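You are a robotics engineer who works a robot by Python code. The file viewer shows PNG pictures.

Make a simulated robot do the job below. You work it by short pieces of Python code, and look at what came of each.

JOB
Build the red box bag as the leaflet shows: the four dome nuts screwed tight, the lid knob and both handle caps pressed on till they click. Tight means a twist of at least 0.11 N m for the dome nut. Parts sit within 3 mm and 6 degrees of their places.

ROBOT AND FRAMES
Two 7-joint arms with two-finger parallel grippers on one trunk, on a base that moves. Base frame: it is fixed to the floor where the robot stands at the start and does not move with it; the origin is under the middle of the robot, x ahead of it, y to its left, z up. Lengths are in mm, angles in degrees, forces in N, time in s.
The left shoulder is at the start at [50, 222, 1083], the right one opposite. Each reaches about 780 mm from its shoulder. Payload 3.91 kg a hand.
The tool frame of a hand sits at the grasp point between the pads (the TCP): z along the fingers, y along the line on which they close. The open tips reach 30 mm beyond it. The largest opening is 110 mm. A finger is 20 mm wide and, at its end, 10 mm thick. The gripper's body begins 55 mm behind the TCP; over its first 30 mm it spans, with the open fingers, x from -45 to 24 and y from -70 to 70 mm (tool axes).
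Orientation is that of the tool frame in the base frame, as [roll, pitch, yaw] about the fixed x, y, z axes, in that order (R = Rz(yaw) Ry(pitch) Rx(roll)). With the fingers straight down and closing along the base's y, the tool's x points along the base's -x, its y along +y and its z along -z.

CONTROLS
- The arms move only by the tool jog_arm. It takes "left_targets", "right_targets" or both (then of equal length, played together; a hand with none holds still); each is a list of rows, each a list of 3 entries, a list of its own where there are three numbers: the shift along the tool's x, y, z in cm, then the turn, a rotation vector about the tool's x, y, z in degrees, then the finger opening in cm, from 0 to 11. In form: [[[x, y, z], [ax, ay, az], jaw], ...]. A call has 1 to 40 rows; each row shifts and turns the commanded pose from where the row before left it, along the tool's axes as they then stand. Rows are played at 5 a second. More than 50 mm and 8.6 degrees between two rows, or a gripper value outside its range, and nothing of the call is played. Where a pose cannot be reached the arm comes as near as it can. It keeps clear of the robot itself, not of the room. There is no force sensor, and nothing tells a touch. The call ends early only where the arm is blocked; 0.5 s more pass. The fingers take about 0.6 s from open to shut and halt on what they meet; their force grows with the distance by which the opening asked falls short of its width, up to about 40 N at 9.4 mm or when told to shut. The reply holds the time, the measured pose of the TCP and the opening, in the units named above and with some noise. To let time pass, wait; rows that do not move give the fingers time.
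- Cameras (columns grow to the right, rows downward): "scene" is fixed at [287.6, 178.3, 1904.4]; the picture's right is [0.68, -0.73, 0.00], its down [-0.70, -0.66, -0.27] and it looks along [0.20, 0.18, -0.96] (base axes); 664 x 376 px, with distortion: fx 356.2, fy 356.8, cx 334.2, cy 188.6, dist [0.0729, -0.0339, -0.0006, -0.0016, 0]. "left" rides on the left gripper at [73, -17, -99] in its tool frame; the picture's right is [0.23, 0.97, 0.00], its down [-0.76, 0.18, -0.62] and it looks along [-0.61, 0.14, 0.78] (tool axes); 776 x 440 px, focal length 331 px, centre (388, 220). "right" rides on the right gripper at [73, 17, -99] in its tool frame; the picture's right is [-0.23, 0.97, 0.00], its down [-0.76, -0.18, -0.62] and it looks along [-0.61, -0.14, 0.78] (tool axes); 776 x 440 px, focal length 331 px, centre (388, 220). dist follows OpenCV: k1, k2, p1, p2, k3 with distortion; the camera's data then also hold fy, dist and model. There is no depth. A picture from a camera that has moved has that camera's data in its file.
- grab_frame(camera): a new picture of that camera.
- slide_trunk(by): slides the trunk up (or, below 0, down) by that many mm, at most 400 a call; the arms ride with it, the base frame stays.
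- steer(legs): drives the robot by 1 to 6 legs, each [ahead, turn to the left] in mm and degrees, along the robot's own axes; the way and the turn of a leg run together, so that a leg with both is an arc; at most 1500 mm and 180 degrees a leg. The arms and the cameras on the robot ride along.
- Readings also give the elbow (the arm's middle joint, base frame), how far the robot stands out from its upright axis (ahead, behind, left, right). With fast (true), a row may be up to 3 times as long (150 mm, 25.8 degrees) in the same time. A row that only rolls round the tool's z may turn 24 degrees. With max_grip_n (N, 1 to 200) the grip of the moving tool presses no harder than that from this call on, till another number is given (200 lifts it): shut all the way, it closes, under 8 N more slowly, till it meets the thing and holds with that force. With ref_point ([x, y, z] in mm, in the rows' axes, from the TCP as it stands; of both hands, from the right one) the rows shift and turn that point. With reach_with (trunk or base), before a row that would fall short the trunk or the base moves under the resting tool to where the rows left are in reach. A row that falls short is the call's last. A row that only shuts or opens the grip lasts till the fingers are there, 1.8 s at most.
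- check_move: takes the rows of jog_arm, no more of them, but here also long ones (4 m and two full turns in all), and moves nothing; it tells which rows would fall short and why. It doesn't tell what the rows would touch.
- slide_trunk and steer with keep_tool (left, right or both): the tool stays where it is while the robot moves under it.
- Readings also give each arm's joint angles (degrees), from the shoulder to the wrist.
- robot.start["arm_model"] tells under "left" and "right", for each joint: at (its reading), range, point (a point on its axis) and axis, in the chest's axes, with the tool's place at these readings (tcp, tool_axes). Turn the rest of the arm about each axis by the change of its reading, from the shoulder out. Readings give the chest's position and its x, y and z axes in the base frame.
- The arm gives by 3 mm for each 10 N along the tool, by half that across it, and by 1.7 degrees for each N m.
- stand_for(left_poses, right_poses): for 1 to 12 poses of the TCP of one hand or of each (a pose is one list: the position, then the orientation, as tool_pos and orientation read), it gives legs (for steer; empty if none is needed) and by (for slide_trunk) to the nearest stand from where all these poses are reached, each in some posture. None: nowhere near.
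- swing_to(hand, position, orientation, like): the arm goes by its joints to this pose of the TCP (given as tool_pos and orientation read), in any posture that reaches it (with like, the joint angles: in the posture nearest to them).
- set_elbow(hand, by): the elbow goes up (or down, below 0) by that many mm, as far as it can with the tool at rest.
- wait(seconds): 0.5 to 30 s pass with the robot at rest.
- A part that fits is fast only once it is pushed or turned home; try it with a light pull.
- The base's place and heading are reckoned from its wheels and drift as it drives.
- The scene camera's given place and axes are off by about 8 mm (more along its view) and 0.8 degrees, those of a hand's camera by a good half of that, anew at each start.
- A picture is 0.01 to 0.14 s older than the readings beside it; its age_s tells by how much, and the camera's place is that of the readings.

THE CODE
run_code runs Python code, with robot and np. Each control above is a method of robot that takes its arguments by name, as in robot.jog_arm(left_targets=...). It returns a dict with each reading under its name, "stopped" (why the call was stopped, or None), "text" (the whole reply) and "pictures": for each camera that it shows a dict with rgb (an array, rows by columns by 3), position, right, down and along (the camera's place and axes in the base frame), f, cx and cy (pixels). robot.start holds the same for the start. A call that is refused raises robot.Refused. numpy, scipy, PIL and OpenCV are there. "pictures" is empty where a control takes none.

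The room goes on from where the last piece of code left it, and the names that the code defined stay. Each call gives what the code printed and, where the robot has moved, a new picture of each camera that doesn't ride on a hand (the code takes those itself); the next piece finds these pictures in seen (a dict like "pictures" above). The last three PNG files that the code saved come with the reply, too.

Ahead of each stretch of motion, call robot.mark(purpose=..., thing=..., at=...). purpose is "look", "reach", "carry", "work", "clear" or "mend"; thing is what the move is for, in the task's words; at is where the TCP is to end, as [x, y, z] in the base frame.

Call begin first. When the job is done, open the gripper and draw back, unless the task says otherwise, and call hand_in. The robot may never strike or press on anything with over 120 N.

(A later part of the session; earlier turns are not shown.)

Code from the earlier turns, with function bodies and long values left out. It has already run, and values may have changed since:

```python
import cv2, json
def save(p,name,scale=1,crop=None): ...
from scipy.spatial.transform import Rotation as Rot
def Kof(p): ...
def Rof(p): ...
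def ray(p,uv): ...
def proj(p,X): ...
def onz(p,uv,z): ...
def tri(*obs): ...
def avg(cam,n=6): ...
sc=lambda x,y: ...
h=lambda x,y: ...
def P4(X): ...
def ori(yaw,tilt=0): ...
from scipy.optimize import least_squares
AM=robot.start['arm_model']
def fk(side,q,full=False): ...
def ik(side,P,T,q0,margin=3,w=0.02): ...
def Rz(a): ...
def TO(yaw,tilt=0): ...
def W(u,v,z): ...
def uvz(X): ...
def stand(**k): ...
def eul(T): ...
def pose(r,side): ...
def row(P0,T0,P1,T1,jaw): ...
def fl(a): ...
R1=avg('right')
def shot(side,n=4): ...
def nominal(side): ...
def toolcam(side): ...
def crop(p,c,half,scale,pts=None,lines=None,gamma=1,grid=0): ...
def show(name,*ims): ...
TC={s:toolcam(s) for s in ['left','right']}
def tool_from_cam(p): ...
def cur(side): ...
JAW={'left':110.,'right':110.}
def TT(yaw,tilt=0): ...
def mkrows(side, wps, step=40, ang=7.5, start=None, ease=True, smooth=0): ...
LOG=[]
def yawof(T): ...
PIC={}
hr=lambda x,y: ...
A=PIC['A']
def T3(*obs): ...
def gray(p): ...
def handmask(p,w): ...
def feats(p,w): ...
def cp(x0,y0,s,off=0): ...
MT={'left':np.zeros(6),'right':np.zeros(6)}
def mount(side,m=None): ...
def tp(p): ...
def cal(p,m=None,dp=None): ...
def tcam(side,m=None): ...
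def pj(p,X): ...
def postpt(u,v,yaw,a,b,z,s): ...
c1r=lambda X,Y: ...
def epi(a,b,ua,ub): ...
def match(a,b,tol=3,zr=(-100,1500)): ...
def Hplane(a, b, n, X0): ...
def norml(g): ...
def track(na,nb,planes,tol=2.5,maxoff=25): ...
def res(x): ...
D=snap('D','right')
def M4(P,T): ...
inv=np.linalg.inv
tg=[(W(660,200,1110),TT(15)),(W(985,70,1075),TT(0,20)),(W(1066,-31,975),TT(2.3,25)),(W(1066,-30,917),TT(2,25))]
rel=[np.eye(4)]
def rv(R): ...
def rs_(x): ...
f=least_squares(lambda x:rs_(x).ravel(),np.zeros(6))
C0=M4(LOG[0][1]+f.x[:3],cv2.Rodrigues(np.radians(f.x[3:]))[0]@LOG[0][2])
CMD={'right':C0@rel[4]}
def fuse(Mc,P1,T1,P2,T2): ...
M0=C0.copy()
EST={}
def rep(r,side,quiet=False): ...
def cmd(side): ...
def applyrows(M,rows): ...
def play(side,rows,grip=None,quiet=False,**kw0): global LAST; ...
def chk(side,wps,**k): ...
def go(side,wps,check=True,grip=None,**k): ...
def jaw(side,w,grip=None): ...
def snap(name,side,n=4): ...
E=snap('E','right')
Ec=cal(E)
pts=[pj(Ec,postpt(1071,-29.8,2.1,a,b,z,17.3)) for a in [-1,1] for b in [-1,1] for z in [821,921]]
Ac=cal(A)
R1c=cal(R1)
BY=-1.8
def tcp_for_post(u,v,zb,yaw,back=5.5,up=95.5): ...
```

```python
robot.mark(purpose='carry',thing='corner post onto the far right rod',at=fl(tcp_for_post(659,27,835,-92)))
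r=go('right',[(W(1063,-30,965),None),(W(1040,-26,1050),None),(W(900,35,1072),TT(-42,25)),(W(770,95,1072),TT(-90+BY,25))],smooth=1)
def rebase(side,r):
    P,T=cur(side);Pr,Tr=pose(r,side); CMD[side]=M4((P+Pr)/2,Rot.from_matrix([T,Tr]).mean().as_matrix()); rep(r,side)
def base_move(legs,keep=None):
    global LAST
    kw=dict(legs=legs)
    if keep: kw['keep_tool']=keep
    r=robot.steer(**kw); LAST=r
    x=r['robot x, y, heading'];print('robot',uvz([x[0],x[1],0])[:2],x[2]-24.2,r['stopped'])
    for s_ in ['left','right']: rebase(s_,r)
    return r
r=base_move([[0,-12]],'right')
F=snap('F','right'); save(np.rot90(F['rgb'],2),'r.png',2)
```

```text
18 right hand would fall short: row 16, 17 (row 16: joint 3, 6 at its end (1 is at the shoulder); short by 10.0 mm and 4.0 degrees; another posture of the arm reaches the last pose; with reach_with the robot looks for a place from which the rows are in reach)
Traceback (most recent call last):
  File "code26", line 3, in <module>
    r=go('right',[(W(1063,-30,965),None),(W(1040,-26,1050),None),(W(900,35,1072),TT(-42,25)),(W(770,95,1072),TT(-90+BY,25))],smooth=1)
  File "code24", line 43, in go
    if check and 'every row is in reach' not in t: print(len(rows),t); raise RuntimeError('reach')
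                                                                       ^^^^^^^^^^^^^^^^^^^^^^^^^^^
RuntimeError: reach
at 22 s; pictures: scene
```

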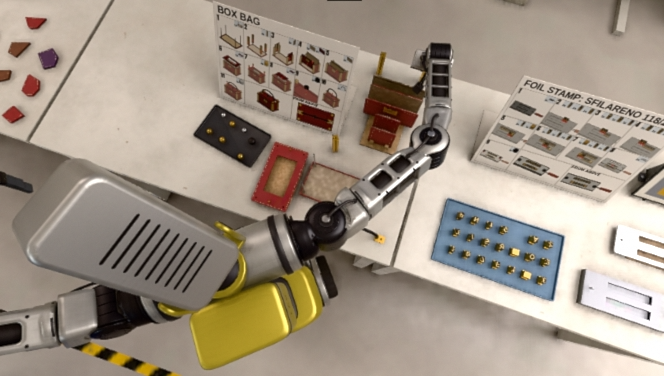

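```python
from scipy.optimize import minimize
def best_margin(side,P,T,base,cz,q0):
    bu,bv,hd=base; Rc=Rz(hd+24.2); ch=W(bu,bv,cz)
    Pc=Rc.T@(P-ch);Tc=Rc.T@T; rg=np.array(AM[side]['range'])
    def f(q):
        p,t=fk(side,q); m=np.minimum(q-rg[:,0],rg[:,1]-q)
        return np.r_[5*(p-Pc),1000*cv2.Rodrigues(t@Tc.T)[0].ravel(),np.maximum(0,25-m)*.1,.002*(q-q0)]
    s=least_squares(f,np.array(q0,float),max_nfev=80);q=s.x
    m=np.minimum(q-rg[:,0],rg[:,1]-q)
    return q.round().astype(int).tolist(),round(m.min()),int(m.argmin()+1),round(np.linalg.norm(s.fun[:6])/5,1),uvz(Rc@fk(side,q,True)[2][3]+ch).round().astype(int).tolist()
print(uvz(LAST['chest position']))
for nm,yaw,u,v,hd in [('FR-90',-92,659,27,28),('NL-180',-182,572,212,28),('FL0',-2,664,209,8),('FR0',-2,659,27,-3)]:
    for cz in [1160,1235]:
        for zb in [960,835]:
            print(nm,cz,zb,best_margin('right',tcp_for_post(u,v,zb,yaw),TT(yaw,25),(268.5,225.7,hd),cz,[100,80,-90,120,-80,90,-90-yaw]))
```

```text
[ 267.6   225.85 1160.4 ]
FR-90 1160 960 ([142, 77, -129, 135, -77, 116, -6], -1, 6, np.float64(0.0), [606, -170, 1218])
FR-90 1160 835 ([109, 78, -125, 136, -100, 101, -2], 8, 4, np.float64(0.0), [621, -164, 1175])
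FR-90 1235 960 ([122, 79, -126, 137, -91, 108, -4], 7, 4, np.float64(0.0), [614, -169, 1264])
FR-90 1235 835 ([91, 73, -122, 130, -111, 91, 1], 14, 4, np.float64(0.0), [638, -147, 1226])
NL-180 1160 960 ([129, 53, -119, 128, -45, 78, 92], 16, 4, np.float64(0.0), [661, -76, 1272])
NL-180 1160 835 ([85, 57, -97, 128, -74, 79, 97], 16, 4, np.float64(0.0), [685, -76, 1141])
NL-180 1235 960 ([92, 58, -93, 129, -66, 83, 99], 15, 4, np.float64(0.0), [685, -78, 1239])
NL-180 1235 835 ([56, 55, -79, 123, -91, 83, 95], 21, 4, np.float64(0.0), [665, -78, 1133])
FL0 1160 960 ([111, 28, -96, 124, -97, 90, -75], 20, 4, np.float64(0.0), [619, -73, 1254])
FL0 1160 835 ([89, 27, -101, 124, -121, 89, -70], 20, 4, np.float64(0.0), [636, -66, 1151])
FL0 1235 960 ([97, 28, -98, 125, -112, 90, -71], 19, 4, np.float64(0.0), [634, -69, 1264])
FL0 1235 835 ([72, 27, -100, 119, -137, 89, -74], 25, 4, np.float64(0.0), [622, -70, 1148])
FR0 1160 960 ([105, 55, -91, 132, -100, 87, -104], 12, 4, np.float64(0.0), [475, -241, 1208])
FR0 1160 835 ([89, 55, -102, 132, -125, 77, -98], 12, 4, np.float64(0.0), [482, -240, 1151])
FR0 1235 960 ([77, 55, -77, 133, -119, 90, -105], 11, 4, np.float64(0.0), [477, -240, 1196])
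FR0 1235 835 ([75, 53, -103, 127, -138, 72, -96], 17, 4, np.float64(0.0), [483, -233, 1180])
at 22 s; pictures: none, as the robot has not moved
```

```python
robot.mark(purpose='carry',thing='corner post onto the far left rod',at=fl(tcp_for_post(664,209,835,-2)))
r=go('right',[(W(1063,-30,965),None),(W(1040,-24,1050),None),(W(950,25,1072),None),(W(800,125,1072),TT(BY,25))],smooth=1)
def rebase(side,r):
    P,T=cur(side);Pr,Tr=pose(r,side); CMD[side]=M4((P+Pr)/2,Rot.from_matrix([T,Tr]).mean().as_matrix()); rep(r,side)
def base_move(legs,keep=None):
    global LAST
    kw=dict(legs=legs)
    if keep: kw['keep_tool']=keep
    r=robot.steer(**kw); LAST=r
    x=r['robot x, y, heading'];print('robot',uvz([x[0],x[1],0])[:2],x[2]-24.2,r['stopped'])
    for s_ in ['left','right']: rebase(s_,r)
    return r
F0=snap('F0','right')
r=base_move([[0,-32]],'right')
F=snap('F','right'); show('r.png',np.rot90(F0['rgb'],2),np.rot90(F['rgb'],2))
```

```text
right cmd [800.0, 125.0, 1072.0] yaw -1.8 | cam-cmd [0.3, -0.0, 2.3] rd-cmd [-0.5, -0.6, 2.2] rot [-0.17, 0.11, 0.16] w 17.5 q [106, 93, -85, 129, -102, 101, -106] elb [645.0, -138.0, 1161.0] cz 1157.3 t 25.0 
robot [265.13 225.97] 9.3 None
left cmd [569.0, 695.3, 1148.6] yaw 9.2 | cam-cmd [-1.6, 0.0, 0.0] rd-cmd [1.6, -0.0, -0.0] rot [-0.0, -0.0, 0.0] w 110.1 q [-11, 117, 24, 97, 118, -97, 17] elb [282.0, 719.0, 1296.0] cz 1157.3 t 30.1 
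right cmd [801.2, 132.0, 1073.2] yaw -0.9 | cam-cmd [0.2, 0.9, 0.3] rd-cmd [-0.2, -0.9, -0.3] rot [-0.0, -0.0, 0.0] w 17.5 q [105, 42, -92, 103, -101, 87, -109] elb [605.0, -130.0, 1216.0] cz 1157.3 t 30.1
at 30 s; pictures: scene, r.png
```

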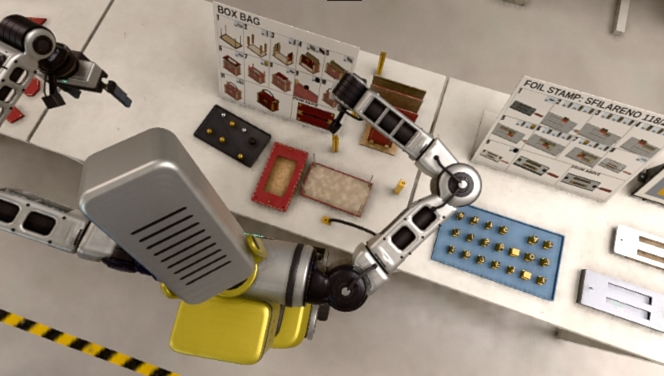

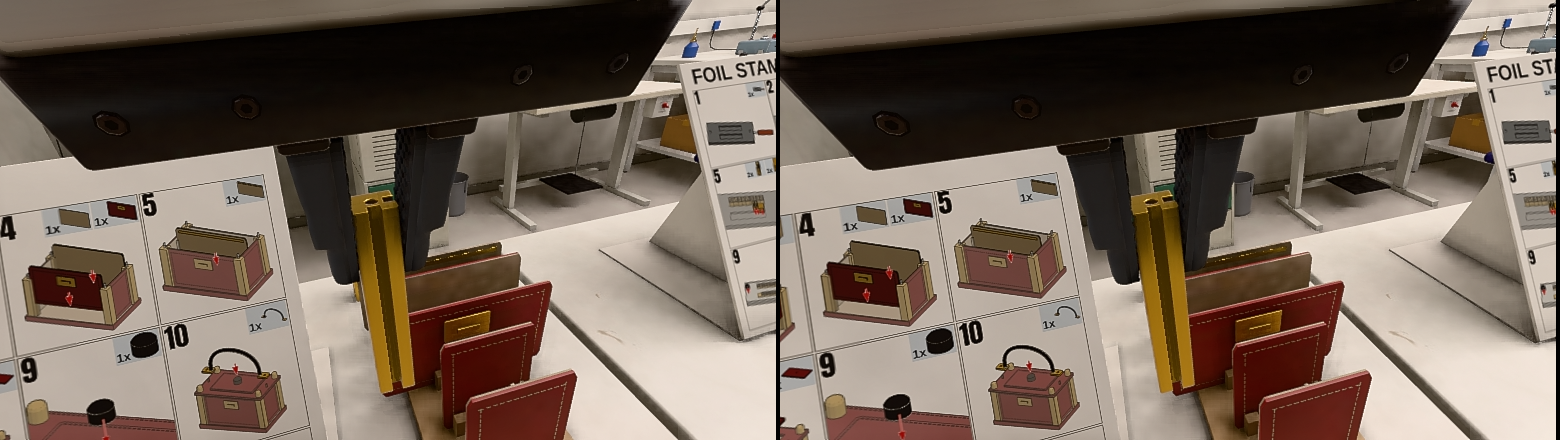

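```python
def go2(wl,wr,grip=None,kl={},kr={}):
    global LAST
    rl,tl=chk('left',wl,**kl);rr,tr=chk('right',wr,**kr)
    n=max(len(rl),len(rr))
    rl+=[[[0,0,0],[0,0,0],rl[-1][2]]]*(n-len(rl));rr+=[[[0,0,0],[0,0,0],rr[-1][2]]]*(n-len(rr))
    t=robot.check_move(left_targets=rl,right_targets=rr)['text']
    if 'every row is in reach' not in t: print(n,t); raise RuntimeError('reach')
    r=robot.jog_arm(left_targets=rl,right_targets=rr); LAST=r
    for s_,rows in [('left',rl),('right',rr)]:
        CMD[s_]=applyrows(CMD[s_],rows);JAW[s_]=rows[-1][2]*10
        if r['stopped']: rebase(s_,r)
        else: rep(r,s_)
    if r['stopped']: print(r['text']); raise RuntimeError('stopped')
    return r
print(chk('left',[(W(635,385,1015),TT(-90,50))])[1])
print(chk('right',[(tcp_for_post(664,215,962,-2),TT(-1.2,25)),(tcp_for_post(664,215,835,-2),TT(-1.2,25))])[1])
print(best_margin('left',W(635,385,1015),TT(-90,50),(265,226,9.3),1157,[-40,130,30,100,100,-60,60]))
print(best_margin('left',W(635,385,1015),TT(-90,50),(265,226,9.3),1157,[90,50,-90,100,100,-60,60]))
```

```text
every row is in reach
every row is in reach
([-63, 129, 52, 111, 154, -44, -78], 3, 1, np.float64(0.0), [424, 702, 1236])
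([84, 57, -86, 111, 127, -57, -58], 33, 4, np.float64(0.0), [415, 718, 1139])
at 30 s; pictures: scene
```

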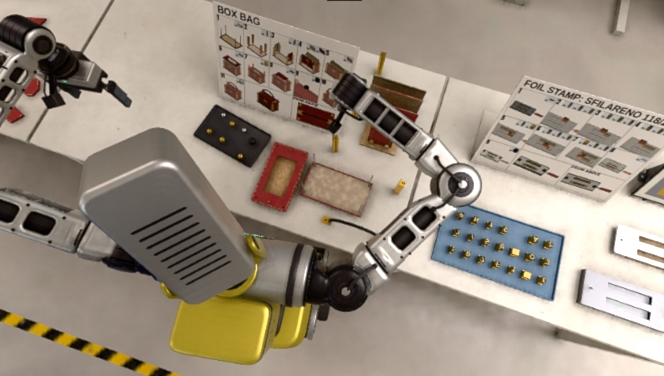

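```python
def jpath(side,q1,n=10):
    q0=np.array(LAST[side+'_joint angles']);ch=np.array(LAST['chest position']);Rc=np.array(LAST['chest axes']).T
    for t in np.linspace(0,1,n+1):
        P,T,pts=fk(side,q0+(np.array(q1)-q0)*t,True)
        print(round(t,1),uvz(Rc@P+ch).round(),'cam',uvz(Rc@(P+T@TC[side]['position'])+ch).round(),'wrist',uvz(Rc@pts[5]+ch).round(),'elb',uvz(Rc@pts[3]+ch).round())
jpath('left',[84,57,-86,111,127,-57,-58])
```

```text
0.0 [ 570.  695. 1147.] cam [ 501.  666. 1246.] wrist [ 570.  694. 1337.] elb [ 286.  718. 1294.]
0.1 [ 559.  708. 1123.] cam [ 481.  694. 1219.] wrist [ 546.  729. 1311.] elb [ 261.  729. 1268.]
0.2 [ 556.  707. 1095.] cam [ 471.  712. 1184.] wrist [ 531.  751. 1278.] elb [ 246.  738. 1237.]
0.3 [ 563.  693. 1067.] cam [ 471.  717. 1147.] wrist [ 527.  760. 1241.] elb [ 241.  744. 1205.]
0.4 [ 578.  666. 1043.] cam [ 483.  710. 1110.] wrist [ 535.  755. 1206.] elb [ 248.  748. 1174.]
0.5 [ 597.  629. 1026.] cam [ 503.  692. 1078.] wrist [ 551.  737. 1176.] elb [ 264.  750. 1147.]
0.6 [ 617.  582. 1017.] cam [ 530.  663. 1053.] wrist [ 573.  707. 1154.] elb [ 289.  749. 1127.]
0.7 [ 633.  530. 1015.] cam [ 558.  627. 1037.] wrist [ 596.  668. 1141.] elb [ 319.  746. 1115.]
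0.8 [ 643.  477. 1016.] cam [ 585.  586. 1028.] wrist [ 617.  622. 1136.] elb [ 353.  739. 1113.]
0.9 [ 645.  426. 1019.] cam [ 607.  544. 1025.] wrist [ 631.  574. 1136.] elb [ 388.  729. 1122.]
1.0 [ 640.  381. 1019.] cam [ 623.  504. 1025.] wrist [ 639.  528. 1140.] elb [ 420.  716. 1140.]
at 30 s; pictures: none, as the robot has not moved
```

```python
def swing(side,P,T,like):
    global LAST
    r=robot.swing_to(hand=side,position=fl(P),orientation=eul(T),like=[float(a) for a in like]);LAST=r
    CMD[side]=M4(P,T);rep(r,side);return r
robot.mark(purpose='look',thing='rods of the bag base, from the side',at=fl(W(635,385,1015)))
r=swing('left',W(635,385,1015),TT(-90,50),[84,57,-86,111,127,-57,-58])
L2=snap('L2','left'); save(np.rot90(L2['rgb'],2),'l.png',2)
```

```text
left cmd [635.0, 385.0, 1015.0] yaw -90.0 | cam-cmd [0.6, -0.2, -0.6] rd-cmd [-0.7, 0.5, -0.7] rot [0.27, 0.14, -0.11] w 110.1 q [80, 57, -81, 112, 124, -59, -56] elb [416.0, 718.0, 1128.0] cz 1158.5 t 33.7
at 34 s; pictures: scene, l.png
```

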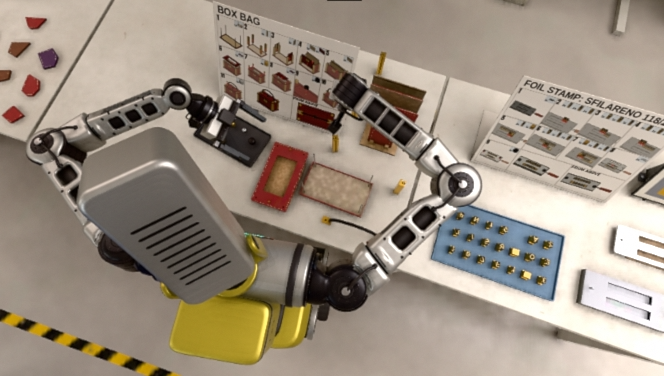

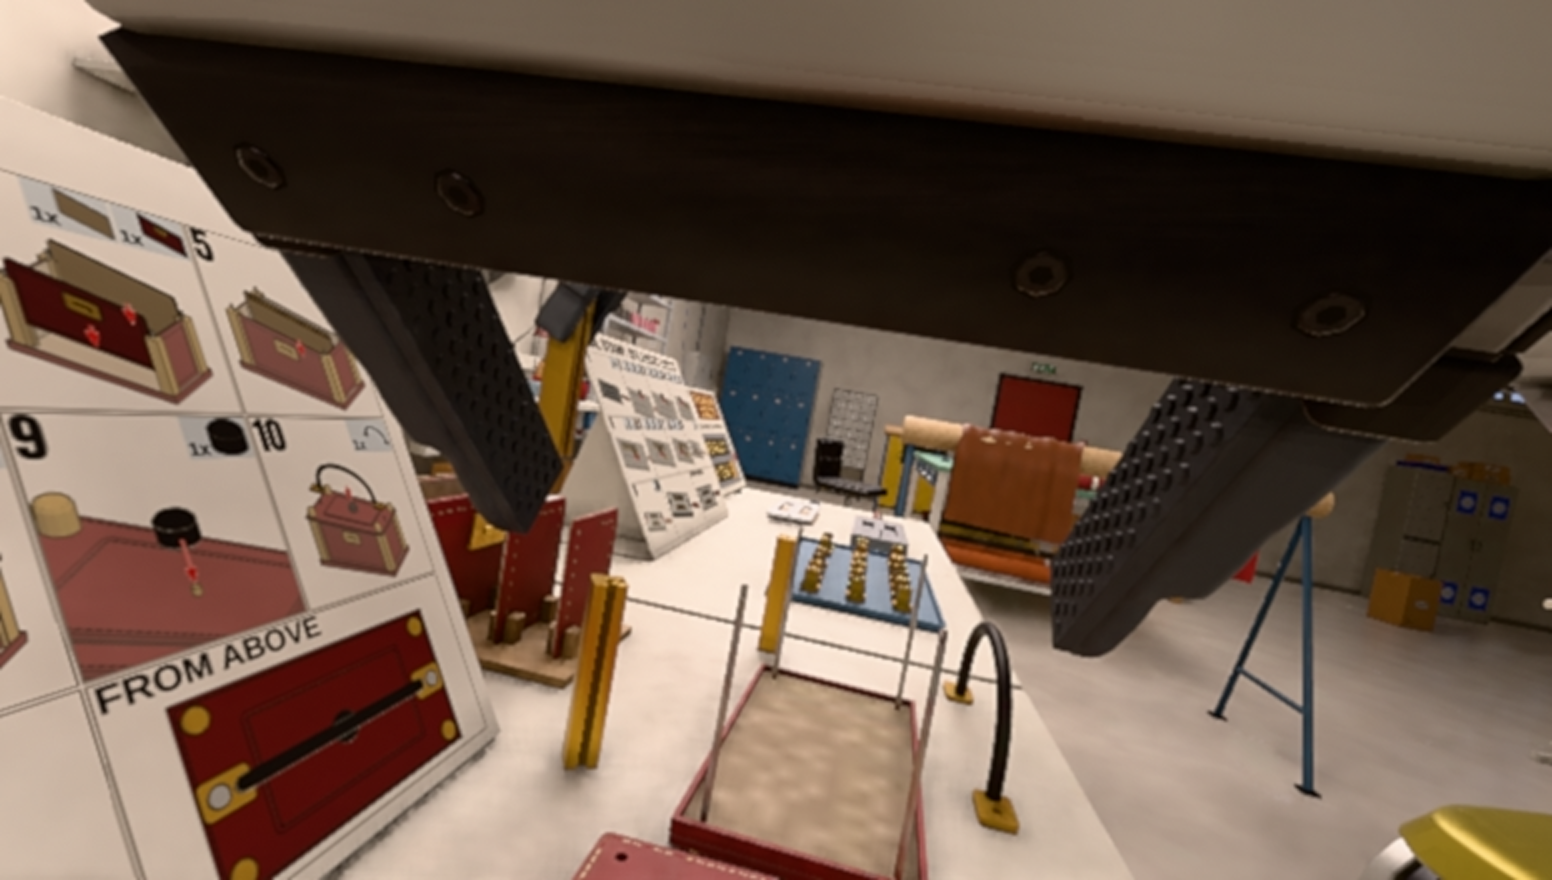

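```python
FTL=[(110,1,-1,(248.8,115.6)),(110,-1,-1,(249.8,158.5)),(110,1,1,(512.3,172.3)),(110,-1,1,(494.0,206.3))]
def res(m):
    tc=tcam('left',m)
    return np.concatenate([m[:3]/3,m[3:]/.3]+[(pj(tc,[a*9.8,b*(w+1.7)/2,30])-uv)/(.4 if a>0 else .8) for w,a,b,uv in FTL])
f_=least_squares(res,np.zeros(6));print(f_.x,f_.fun);MT['left']=f_.x
L2c=cal(L2)
for n,uv,z in [('FLb',hr(706,820),834),('FLt',hr(745,586),943),('NLt',hr(944,632),943),('FRb',hr(776,676),834),('FRt',hr(797,540),943),('NRb',hr(900,707),834),('NRt',hr(924,556),943)]: print(n,uvz(onz(L2c,uv,z)))
robot.mark(purpose='carry',thing='corner post onto the far left rod',at=fl(tcp_for_post(664,213,835,-2)))
r=go('right',[(W(700,195,1068),None),(tcp_for_post(664,214,958,-2),TT(-1.2,25))],smooth=1)
G=snap('G','right');L3=snap('L3','left')
show('r.png',crop(G,(388,60),(50,60),8,grid=10),crop(L3,(400,160),(35,60),8,grid=10))
save(np.rot90(G['rgb'],2),'r2.png',1.5)
```

```text
[-3.34  2.81  2.8  -0.07 -0.11  0.01] [-1.11  0.94  0.93 -0.22 -0.37  0.02  0.07 -0.42  0.42  0.94  0.06 -0.48 -0.67  1.07]
FLb [663.05 210.38 834.  ]
FLt [664.71 207.28 943.  ]
NLt [575.05 211.46 943.  ]
FRb [657.08  27.53 834.  ]
FRt [656.21  69.77 943.  ]
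NRb [566.61  30.58 834.  ]
NRt [569.84  32.48 943.  ]
right cmd [658.5, 214.2, 1053.5] yaw -1.2 | cam-cmd [0.4, 1.0, 2.5] rd-cmd [0.1, 0.2, 2.3] rot [0.05, -0.01, 0.26] w 17.5 q [105, 29, -90, 124, -99, 95, -76] elb [630.0, -68.0, 1228.0] cz 1158.6 t 35.3
at 35 s; pictures: scene, r.png, r2.png
```

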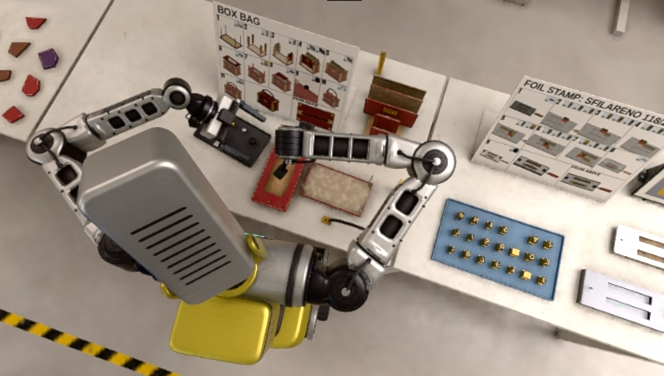

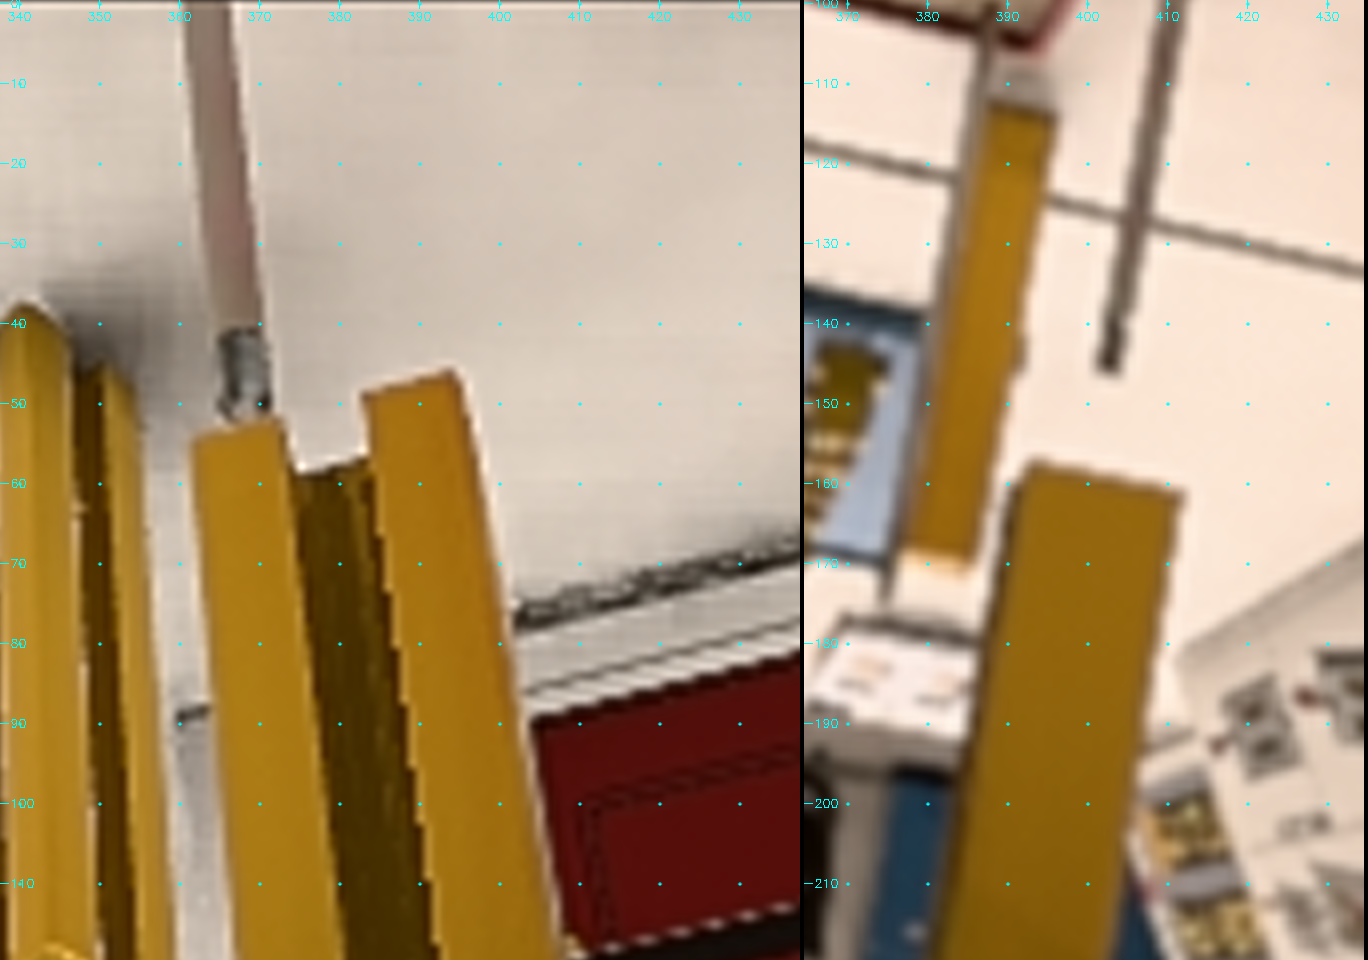

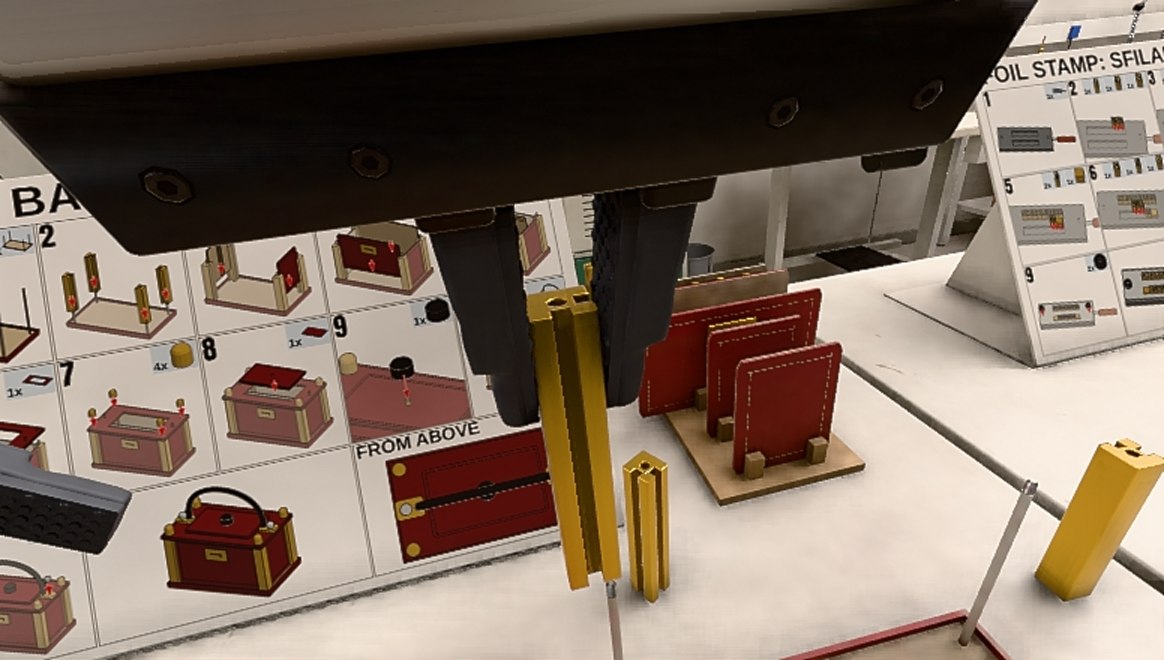

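```python
from scipy.ndimage import map_coordinates, gaussian_filter1d
def fimg(p):
    if 'fi' not in p: p['fi']=p['rgb'].astype(np.float32)
    return p['fi']
def edgepts(p,a,b,r,step=3,pol=0,ch=None,thr=5):
    a=np.array(a,float);b=np.array(b,float);L=np.linalg.norm(b-a)
    if L<1: return np.zeros((0,2))
    t=(b-a)/L;n=np.array([-t[1],t[0]]);N=max(1,int(L/step)); im=fimg(p)
    s=(np.arange(N)+.5)/N*L; d=np.arange(-r-2,r+2.01,.25); w=np.linspace(-1,1,5)*min(step,L)/2.5
    Q=a+(s[:,None,None,None]+w[None,:,None,None])*t+d[None,None,:,None]*n
    ok=(Q[...,0].min((1,2))>0)&(Q[...,0].max((1,2))<im.shape[1]-1)&(Q[...,1].min((1,2))>0)&(Q[...,1].max((1,2))<im.shape[0]-1)
    pr=np.stack([map_coordinates(im[...,k],[Q[...,1],Q[...,0]],order=1,mode='nearest').mean(1) for k in range(3)],-1)
    g=gaussian_filter1d(pr,2.2,axis=1,order=1)*4
    if ch is not None: m=g@np.array(ch,float); m=m*pol if pol else np.abs(m)
    else:
        m=np.linalg.norm(g,axis=2)/1.7
        if pol: m=m*(np.sign(g.sum(2))==pol)
    out=[]
    for i in range(N):
        if not ok[i]: continue
        mi=m[i]; c=[k for k in range(8,len(d)-8) if mi[k]>=mi[k-1] and mi[k]>mi[k+1] and mi[k]>thr]
        if not c: continue
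        k=max(c,key=lambda k:mi[k]*(1-.4*abs(d[k])/r)); den=mi[k-1]-2*mi[k]+mi[k+1]
        o=d[k]+(.25*.5*(mi[k-1]-mi[k+1])/den if den<0 else 0)
        out.append(a+s[i]*t+o*n)
    return np.array(out).reshape(-1,2)
def fit(model,x0,prior=None,rs=(4,2.5,1.5,1.5),sig=.3,verbose=True):
    # model(x)-> list of (cam,A,B[,opts])
    x=np.array(x0,float)
    for r in rs:
        segs=model(x); ms=[edgepts(s[0],pj(s[0],s[1]),pj(s[0],s[2]),r,**(s[3] if len(s)>3 else {})) for s in segs]
        def parts(x):
            o=[]
            for s,m in zip(model(x),ms):
                a,b=pj(s[0],s[1]),pj(s[0],s[2]);t=(b-a)/np.linalg.norm(b-a);o.append((m-a)@np.array([-t[1],t[0]]))
            return o
        def f(x): return np.concatenate([np.concatenate(parts(x))/sig,prior(x) if prior else []])
        s_=least_squares(f,x,loss='cauchy' if r<3 else 'soft_l1',x_scale='jac');x=s_.x
    global FITSEG,FITPTS; FITSEG=model(x);FITPTS=ms
    if verbose: print(' '.join('%d:%.2f/%.2f'%(len(o),np.median(o),1.48*np.median(abs(o-np.median(o)))) if len(o) else '0' for o in parts(x)))
    return x
def ovl(p,half=None,scale=5,c=None,gamma=1,margin=12):
    L=[(pj(s[0],s[1]),pj(s[0],s[2])) for s in FITSEG if s[0]['rgb'] is p['rgb']]
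    Q=np.clip(np.array(L).reshape(-1,2),[0,0],[775,439])
    if c is None: c=(Q.min(0)+Q.max(0))/2
    if half is None: half=tuple((Q.max(0)-Q.min(0))/2+margin)
    scale=min(scale,900/(2*(half if np.isscalar(half) else max(half[1],half[0]/1.6))))
    return crop(p,c,half,scale,lines=L,gamma=gamma)
def RT(yaw,a=0,b=0): # table-frame rotation: tilt a about u, b about v
    return Rz(24.2)@cv2.Rodrigues(np.radians([a,b,0.]))[0]@Rz(yaw)
def rodsegs(c,P,ax,s0,s1,rad,opts={}):
    d=np.cross(ax,P-c['position']);d/=np.linalg.norm(d)
    return [(c,P+ax*s0+k*rad*d,P+ax*s1+k*rad*d,opts) for k in (-1,1)]
def postsegs(c,P,R,s,z0,z1,rc=.7,opts={},which=(-1,1)):
    ax=R[:,2];o=[]
    cs=[P+R@np.array([a,b,0])*(s/2-rc) for a in (-1,1) for b in (-1,1)]
    d0=np.cross(ax,P-c['position']);d0/=np.linalg.norm(d0); f0=np.cross(d0,ax)
    for k in which:
        q=max(cs,key=lambda q:k*((q-c['position'])@d0)/abs((q-c['position'])@f0))
        d=np.cross(ax,q-c['position']);d/=np.linalg.norm(d)
        o.append((c,q+k*rc*d+ax*z0,q+k*rc*d+ax*z1,opts))
    return o
Gc=cal(G);L3c=cal(L3)
YB=dict(ch=[-.3,-.2,1])
def m_post(x):
    P=W(*x[:3]);R=RT(x[3],x[4],x[5]);s=x[6]
    o=postsegs(Gc,P,R,s,3,60,opts=YB)+postsegs(L3c,P,R,s,3,70,opts=YB)
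    o+=[(L3c,P+R@[-7,s/2,0],P+R@[7,s/2,0],YB)]
    return o
xp=fit(m_post,[664,214,958,-1.2,0,0,18],lambda x:[(x[3]+1.2)/.2],rs=(6,3,1.5,1.5));print('post',xp)
i1=ovl(G);i2=ovl(L3)
def m_rod(x):
    P=W(x[0],x[1],944);ax=RT(0,x[2],x[3])[:,2]
    return rodsegs(Gc,P,ax,-40,-10,x[4])+rodsegs(L3c,P,ax,-95,-3,x[5])
X=tri((Gc,(368.2,51)),(L3c,(402.5,146)))[0];print(uvz(X))
xr=fit(m_rod,[*uvz(X)[:2],0,0,2,2],rs=(2,1.5,1.2));print('rod',xr)
show('r.png',i1,i2,ovl(G),ovl(L3))
```

```text
30:-0.01/0.14 29:-0.03/0.21 24:-0.03/0.09 25:0.03/0.05 5:-0.00/0.04
post [664.19 213.95 958.2   -1.1   -0.2    0.62  16.84]
[664.75 207.77 943.23]
10:0.02/0.16 10:-0.01/0.20 31:-0.00/0.17 29:0.01/0.10
rod [664.37 208.03  -0.22  -0.06   1.84   1.67]
at 35 s; pictures: r.png
```

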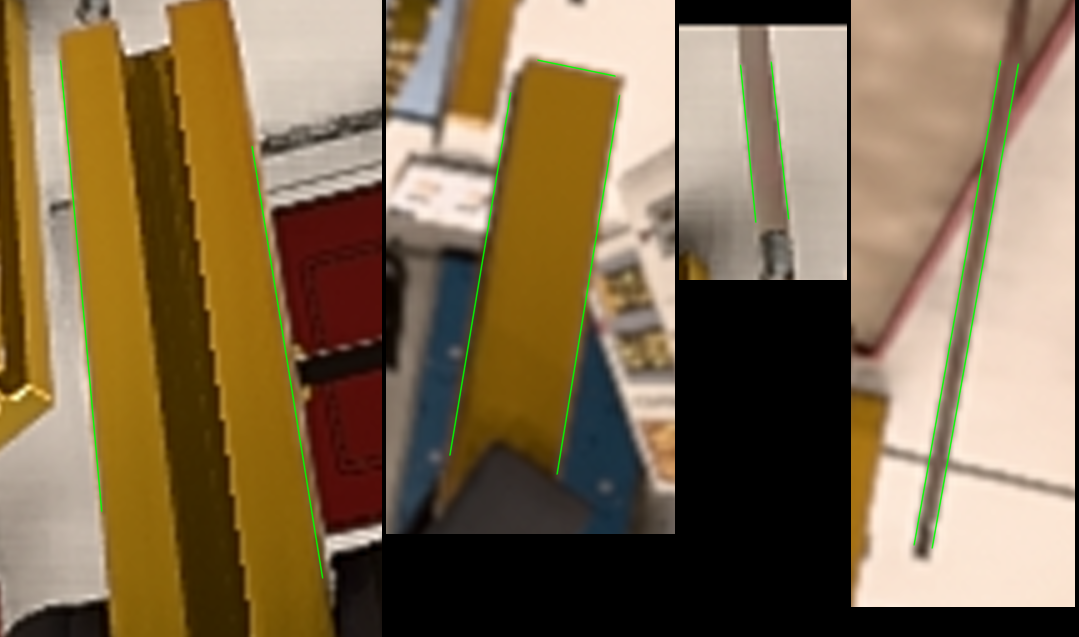

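```python
def nudged(side,d,rot=(0,0,0),about=None):
    P,T=cmd(side); Rd=cv2.Rodrigues(np.radians(W(*rot)))[0]; c=P if about is None else about
    return (c+Rd@(P-c)+W(*d),Rd@T)
r=go('right',[nudged('right',(0.18,-5.92,-11.5),(0,-.65,-.85),W(*xp[:3]))])
G=snap('G2','right');L3=snap('L4','left');Gc=cal(G);L3c=cal(L3)
xp=fit(m_post,[664.4,208,946.7,-1.9,-.2,0,17],lambda x:[(x[3]+1.9)/.2],rs=(3,1.5,1.5));print('post',xp)
i1=ovl(G);i2=ovl(L3)
def m_rod(x):
    P=W(x[0],x[1],944);ax=RT(0,x[2],x[3])[:,2]
    return rodsegs(Gc,P,ax,-50,-16,x[4])+rodsegs(L3c,P,ax,-80,-3,x[5])
xr=fit(m_rod,xr,rs=(3,1.5,1.2));print('rod',xr)
show('r.png',i1,i2,ovl(G),ovl(L3,margin=20))
```

```text
right cmd [657.6, 208.4, 1041.9] yaw -2.0 | cam-cmd [1.0, -0.2, -0.4] rd-cmd [0.4, -0.9, 0.3] rot [0.23, 0.25, 0.13] w 17.5 q [104, 30, -92, 126, -102, 94, -74] elb [628.0, -72.0, 1224.0] cz 1158.6 t 35.9 
28:-0.01/0.19 29:-0.01/0.31 21:0.04/0.17 24:0.01/0.06 5:0.00/0.08
post [664.17 208.1  944.86  -2.77   0.23   0.19  16.61]
12:0.01/0.14 12:-0.01/0.11 25:-0.00/0.19 27:-0.01/0.11
rod [664.16 208.04  -0.35  -0.17   1.86   1.61]
at 36 s; pictures: scene, r.png
```

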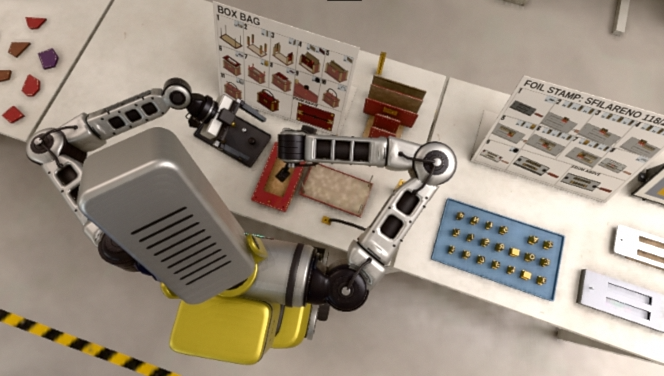

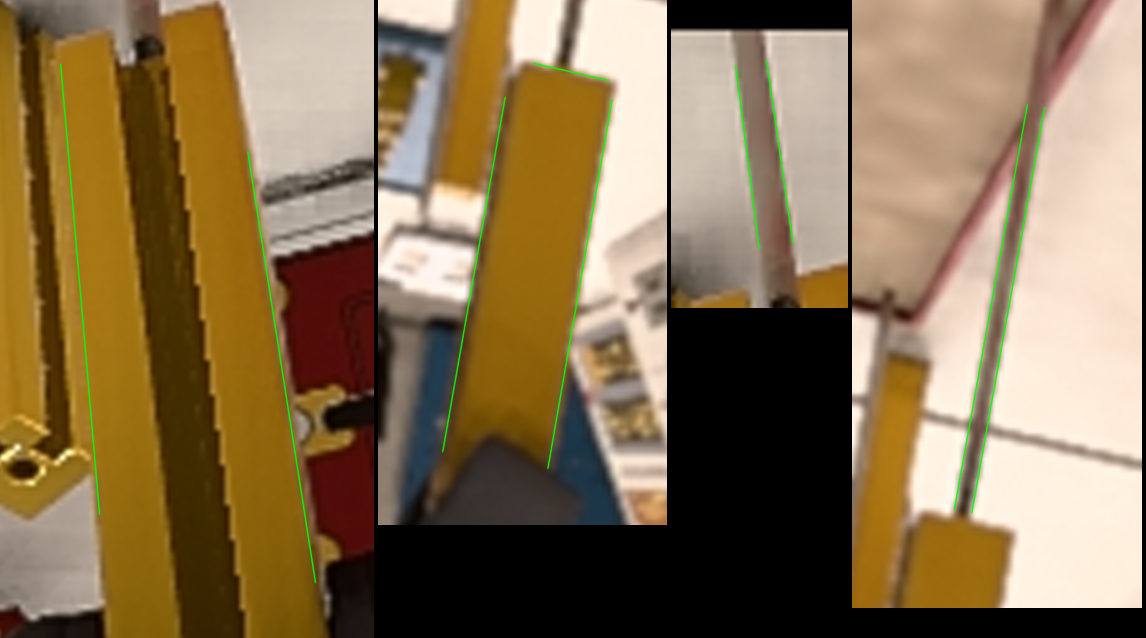

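```python
r=go('right',[nudged('right',(0,0,-10),(-.2,-.15,0),W(*xp[:3]))],step=6)
G=snap('G3','right');L3=snap('L5','left');Gc=cal(G);L3c=cal(L3)
xp=fit(m_post,[664.2,208,935,-1.9,0,0,17],lambda x:[(x[3]+1.9)/.2],rs=(3,1.5,1.5));print('post',xp)
show('r.png',ovl(G,margin=25),ovl(L3,margin=25))
```

```text
right cmd [657.4, 208.7, 1031.9] yaw -2.1 | cam-cmd [1.5, 0.1, 0.3] rd-cmd [0.3, 0.4, -1.3] rot [-0.08, 0.28, 0.14] w 17.5 q [103, 29, -93, 126, -103, 94, -73] elb [630.0, -69.0, 1218.0] cz 1158.5 t 36.7 
26:-0.00/0.39 29:0.03/0.35 21:0.05/0.15 24:0.01/0.07 5:-0.01/0.12
post [664.89 207.88 934.69  -2.02  -0.48  -0.1   16.56]
at 37 s; pictures: scene, r.png
```

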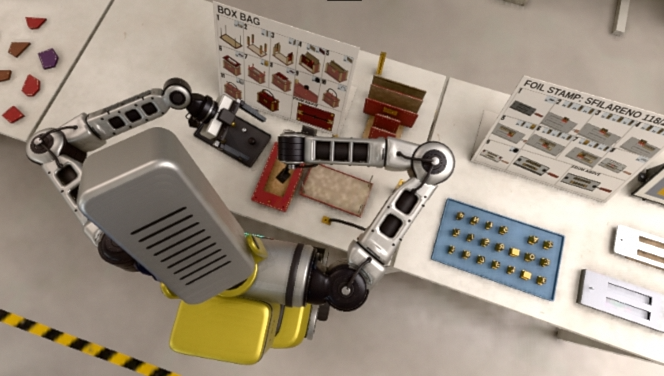

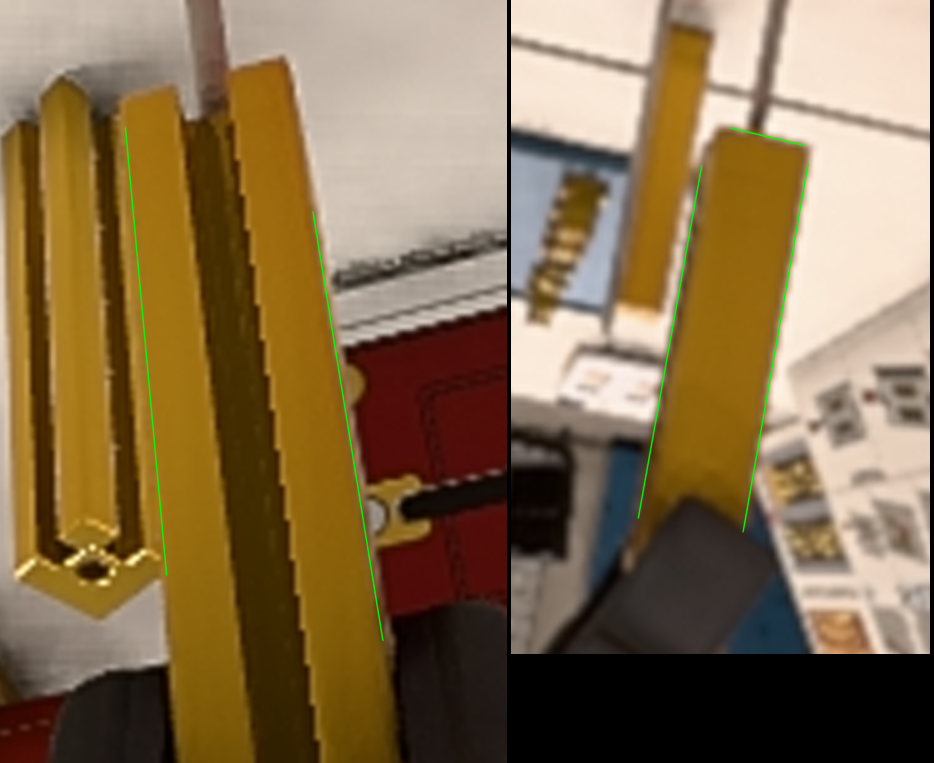

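```python
r=go('right',[nudged('right',(-.4,0,-92))],step=18)
G=snap('G4','right');L3=snap('L6','left');Gc=cal(G);L3c=cal(L3)
show('r.png',crop(G,(385,70),(50,55),7,grid=10),crop(L3,(415,70),(40,70),6,grid=10))
```

```text
right cmd [657.0, 208.7, 939.9] yaw -2.1 | cam-cmd [0.4, 0.6, 1.2] rd-cmd [-0.9, 0.8, 0.1] rot [-0.08, 0.29, 0.12] w 17.5 q [94, 28, -104, 126, -119, 88, -68] elb [640.0, -61.0, 1171.0] cz 1158.9 t 38.4
at 38 s; pictures: scene, r.png
```

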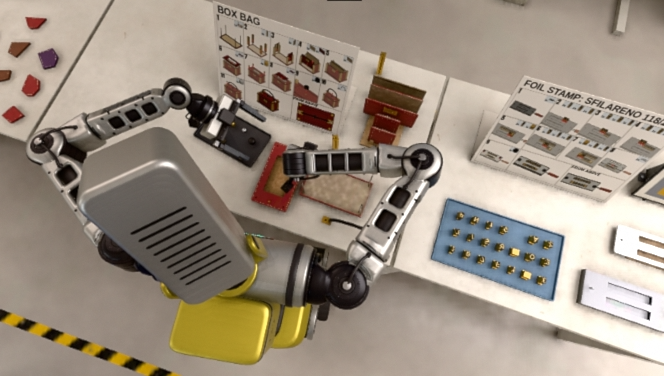

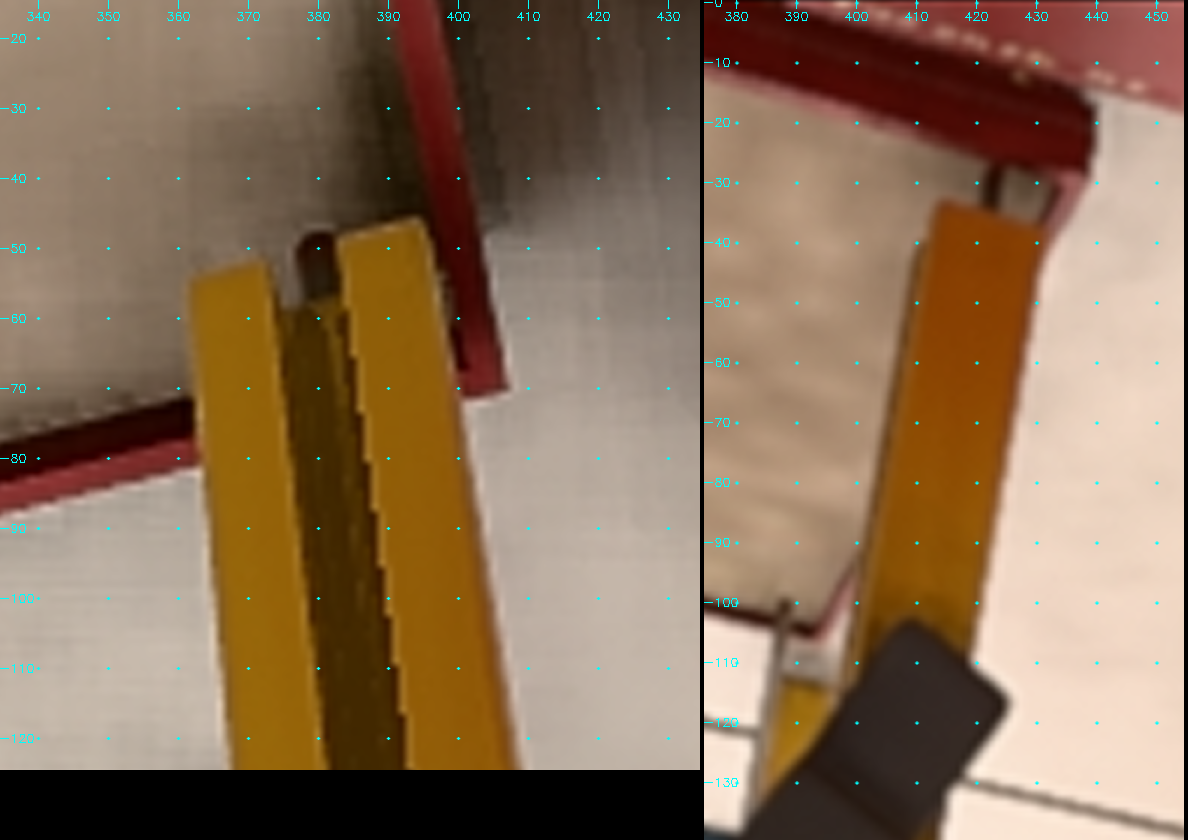

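```python
r=go('right',[nudged('right',(0,0,-13.5))],step=8)
G5=snap('G5','right');L3=snap('L7','left');Gc=cal(G5);L3c=cal(L3)
show('r.png',crop(G5,(385,70),(50,55),7,grid=10),crop(L3,(415,70),(40,70),6,grid=10))
show('r2.png',crop(G,(400,230),(40,40),7,grid=10),crop(G5,(400,230),(40,40),7,grid=10))
```

```text
right cmd [657.0, 208.7, 926.4] yaw -2.1 | cam-cmd [1.0, 0.5, 1.6] rd-cmd [-0.5, 0.2, 2.9] rot [0.02, 0.07, 0.16] w 17.5 q [92, 28, -105, 126, -121, 87, -67] elb [640.0, -63.0, 1162.0] cz 1159.0 t 39.1
at 39 s; pictures: scene, r.png, r2.png
```

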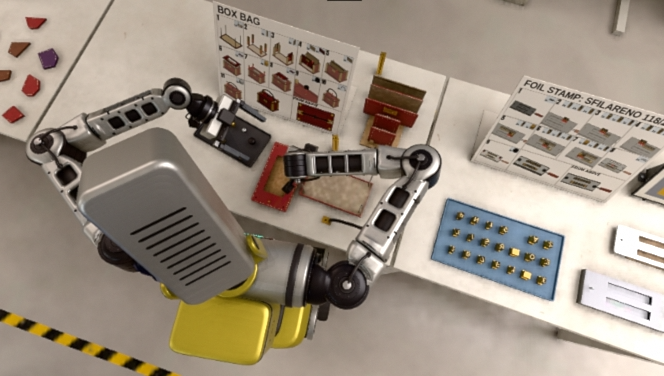

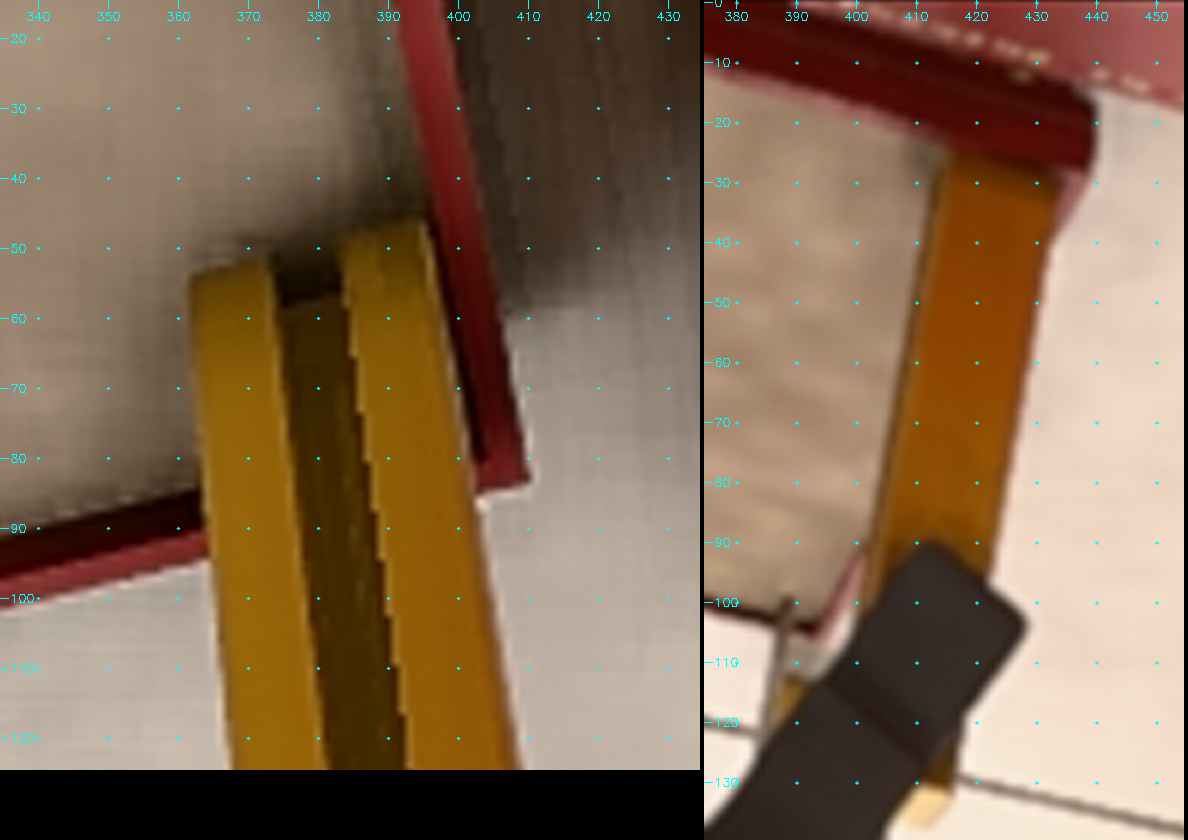

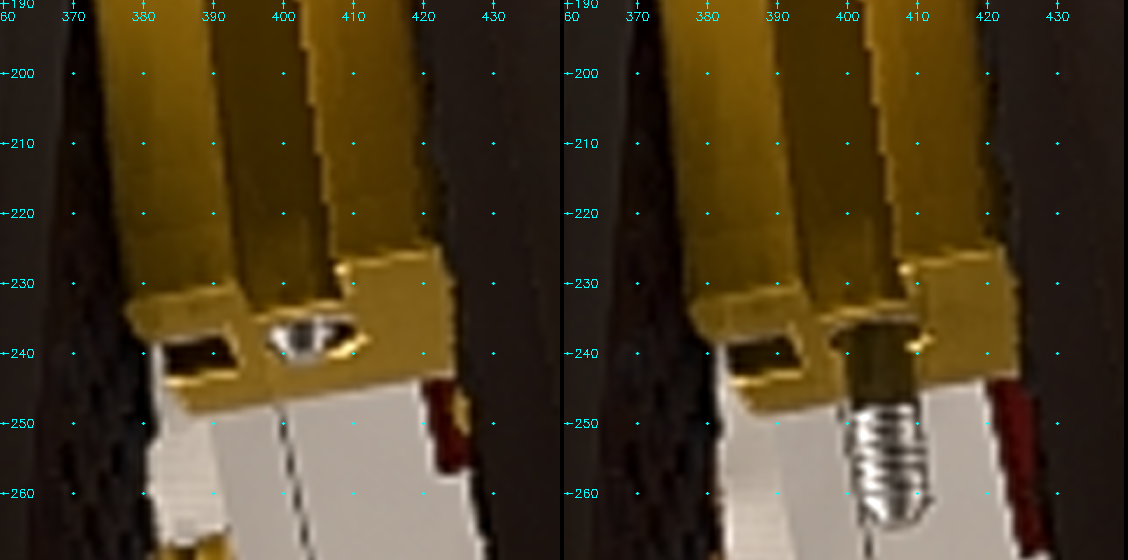

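```python
g=cal(PIC['G']);l=cal(PIC['L3'])
def m_p(x,yaw,rng=((10,95),(5,95)),views=None):
    P=W(x[0],x[1],821.5);R=RT(yaw);o=[]
    for c,(z0,z1) in zip(views,rng): o+=postsegs(c,P,R,x[2],z0,z1,opts=YB)
    return o
p1=fit(lambda x:m_p(x,32.8,((10,80),(5,95)),(g,l)),[743.5,167.5,17.3],rs=(4,2,1.5));print(p1);i1=ovl(g,margin=20);i2=ovl(l,margin=20)
p2=fit(lambda x:m_p(x,-3.3,((10,80),),(g,))+postsegs(l,W(x[0],x[1],821.5),RT(-3.3),x[2],5,95,opts=YB,which=(1,)),[676.6,-60,17.3],lambda x:[(x[2]-17.3)/.1],rs=(4,2,1.5));print(p2)
show('r.png',i1,i2,ovl(g,margin=20),ovl(l,margin=20))
print(uvz(tri((g,(775-647/1.5,439-466/1.5)),(l,hr(609,580)))[0]))
```

```text
18:0.05/0.12 18:-0.00/0.16 27:-0.02/0.06 12:1.39/0.33
[743.19 167.79  17.31]
23:-0.02/0.12 22:0.05/0.07 17:-0.00/0.07
[672.58 -53.79  17.03]
[743.23 166.68 918.84]
at 39 s; pictures: r.png
```

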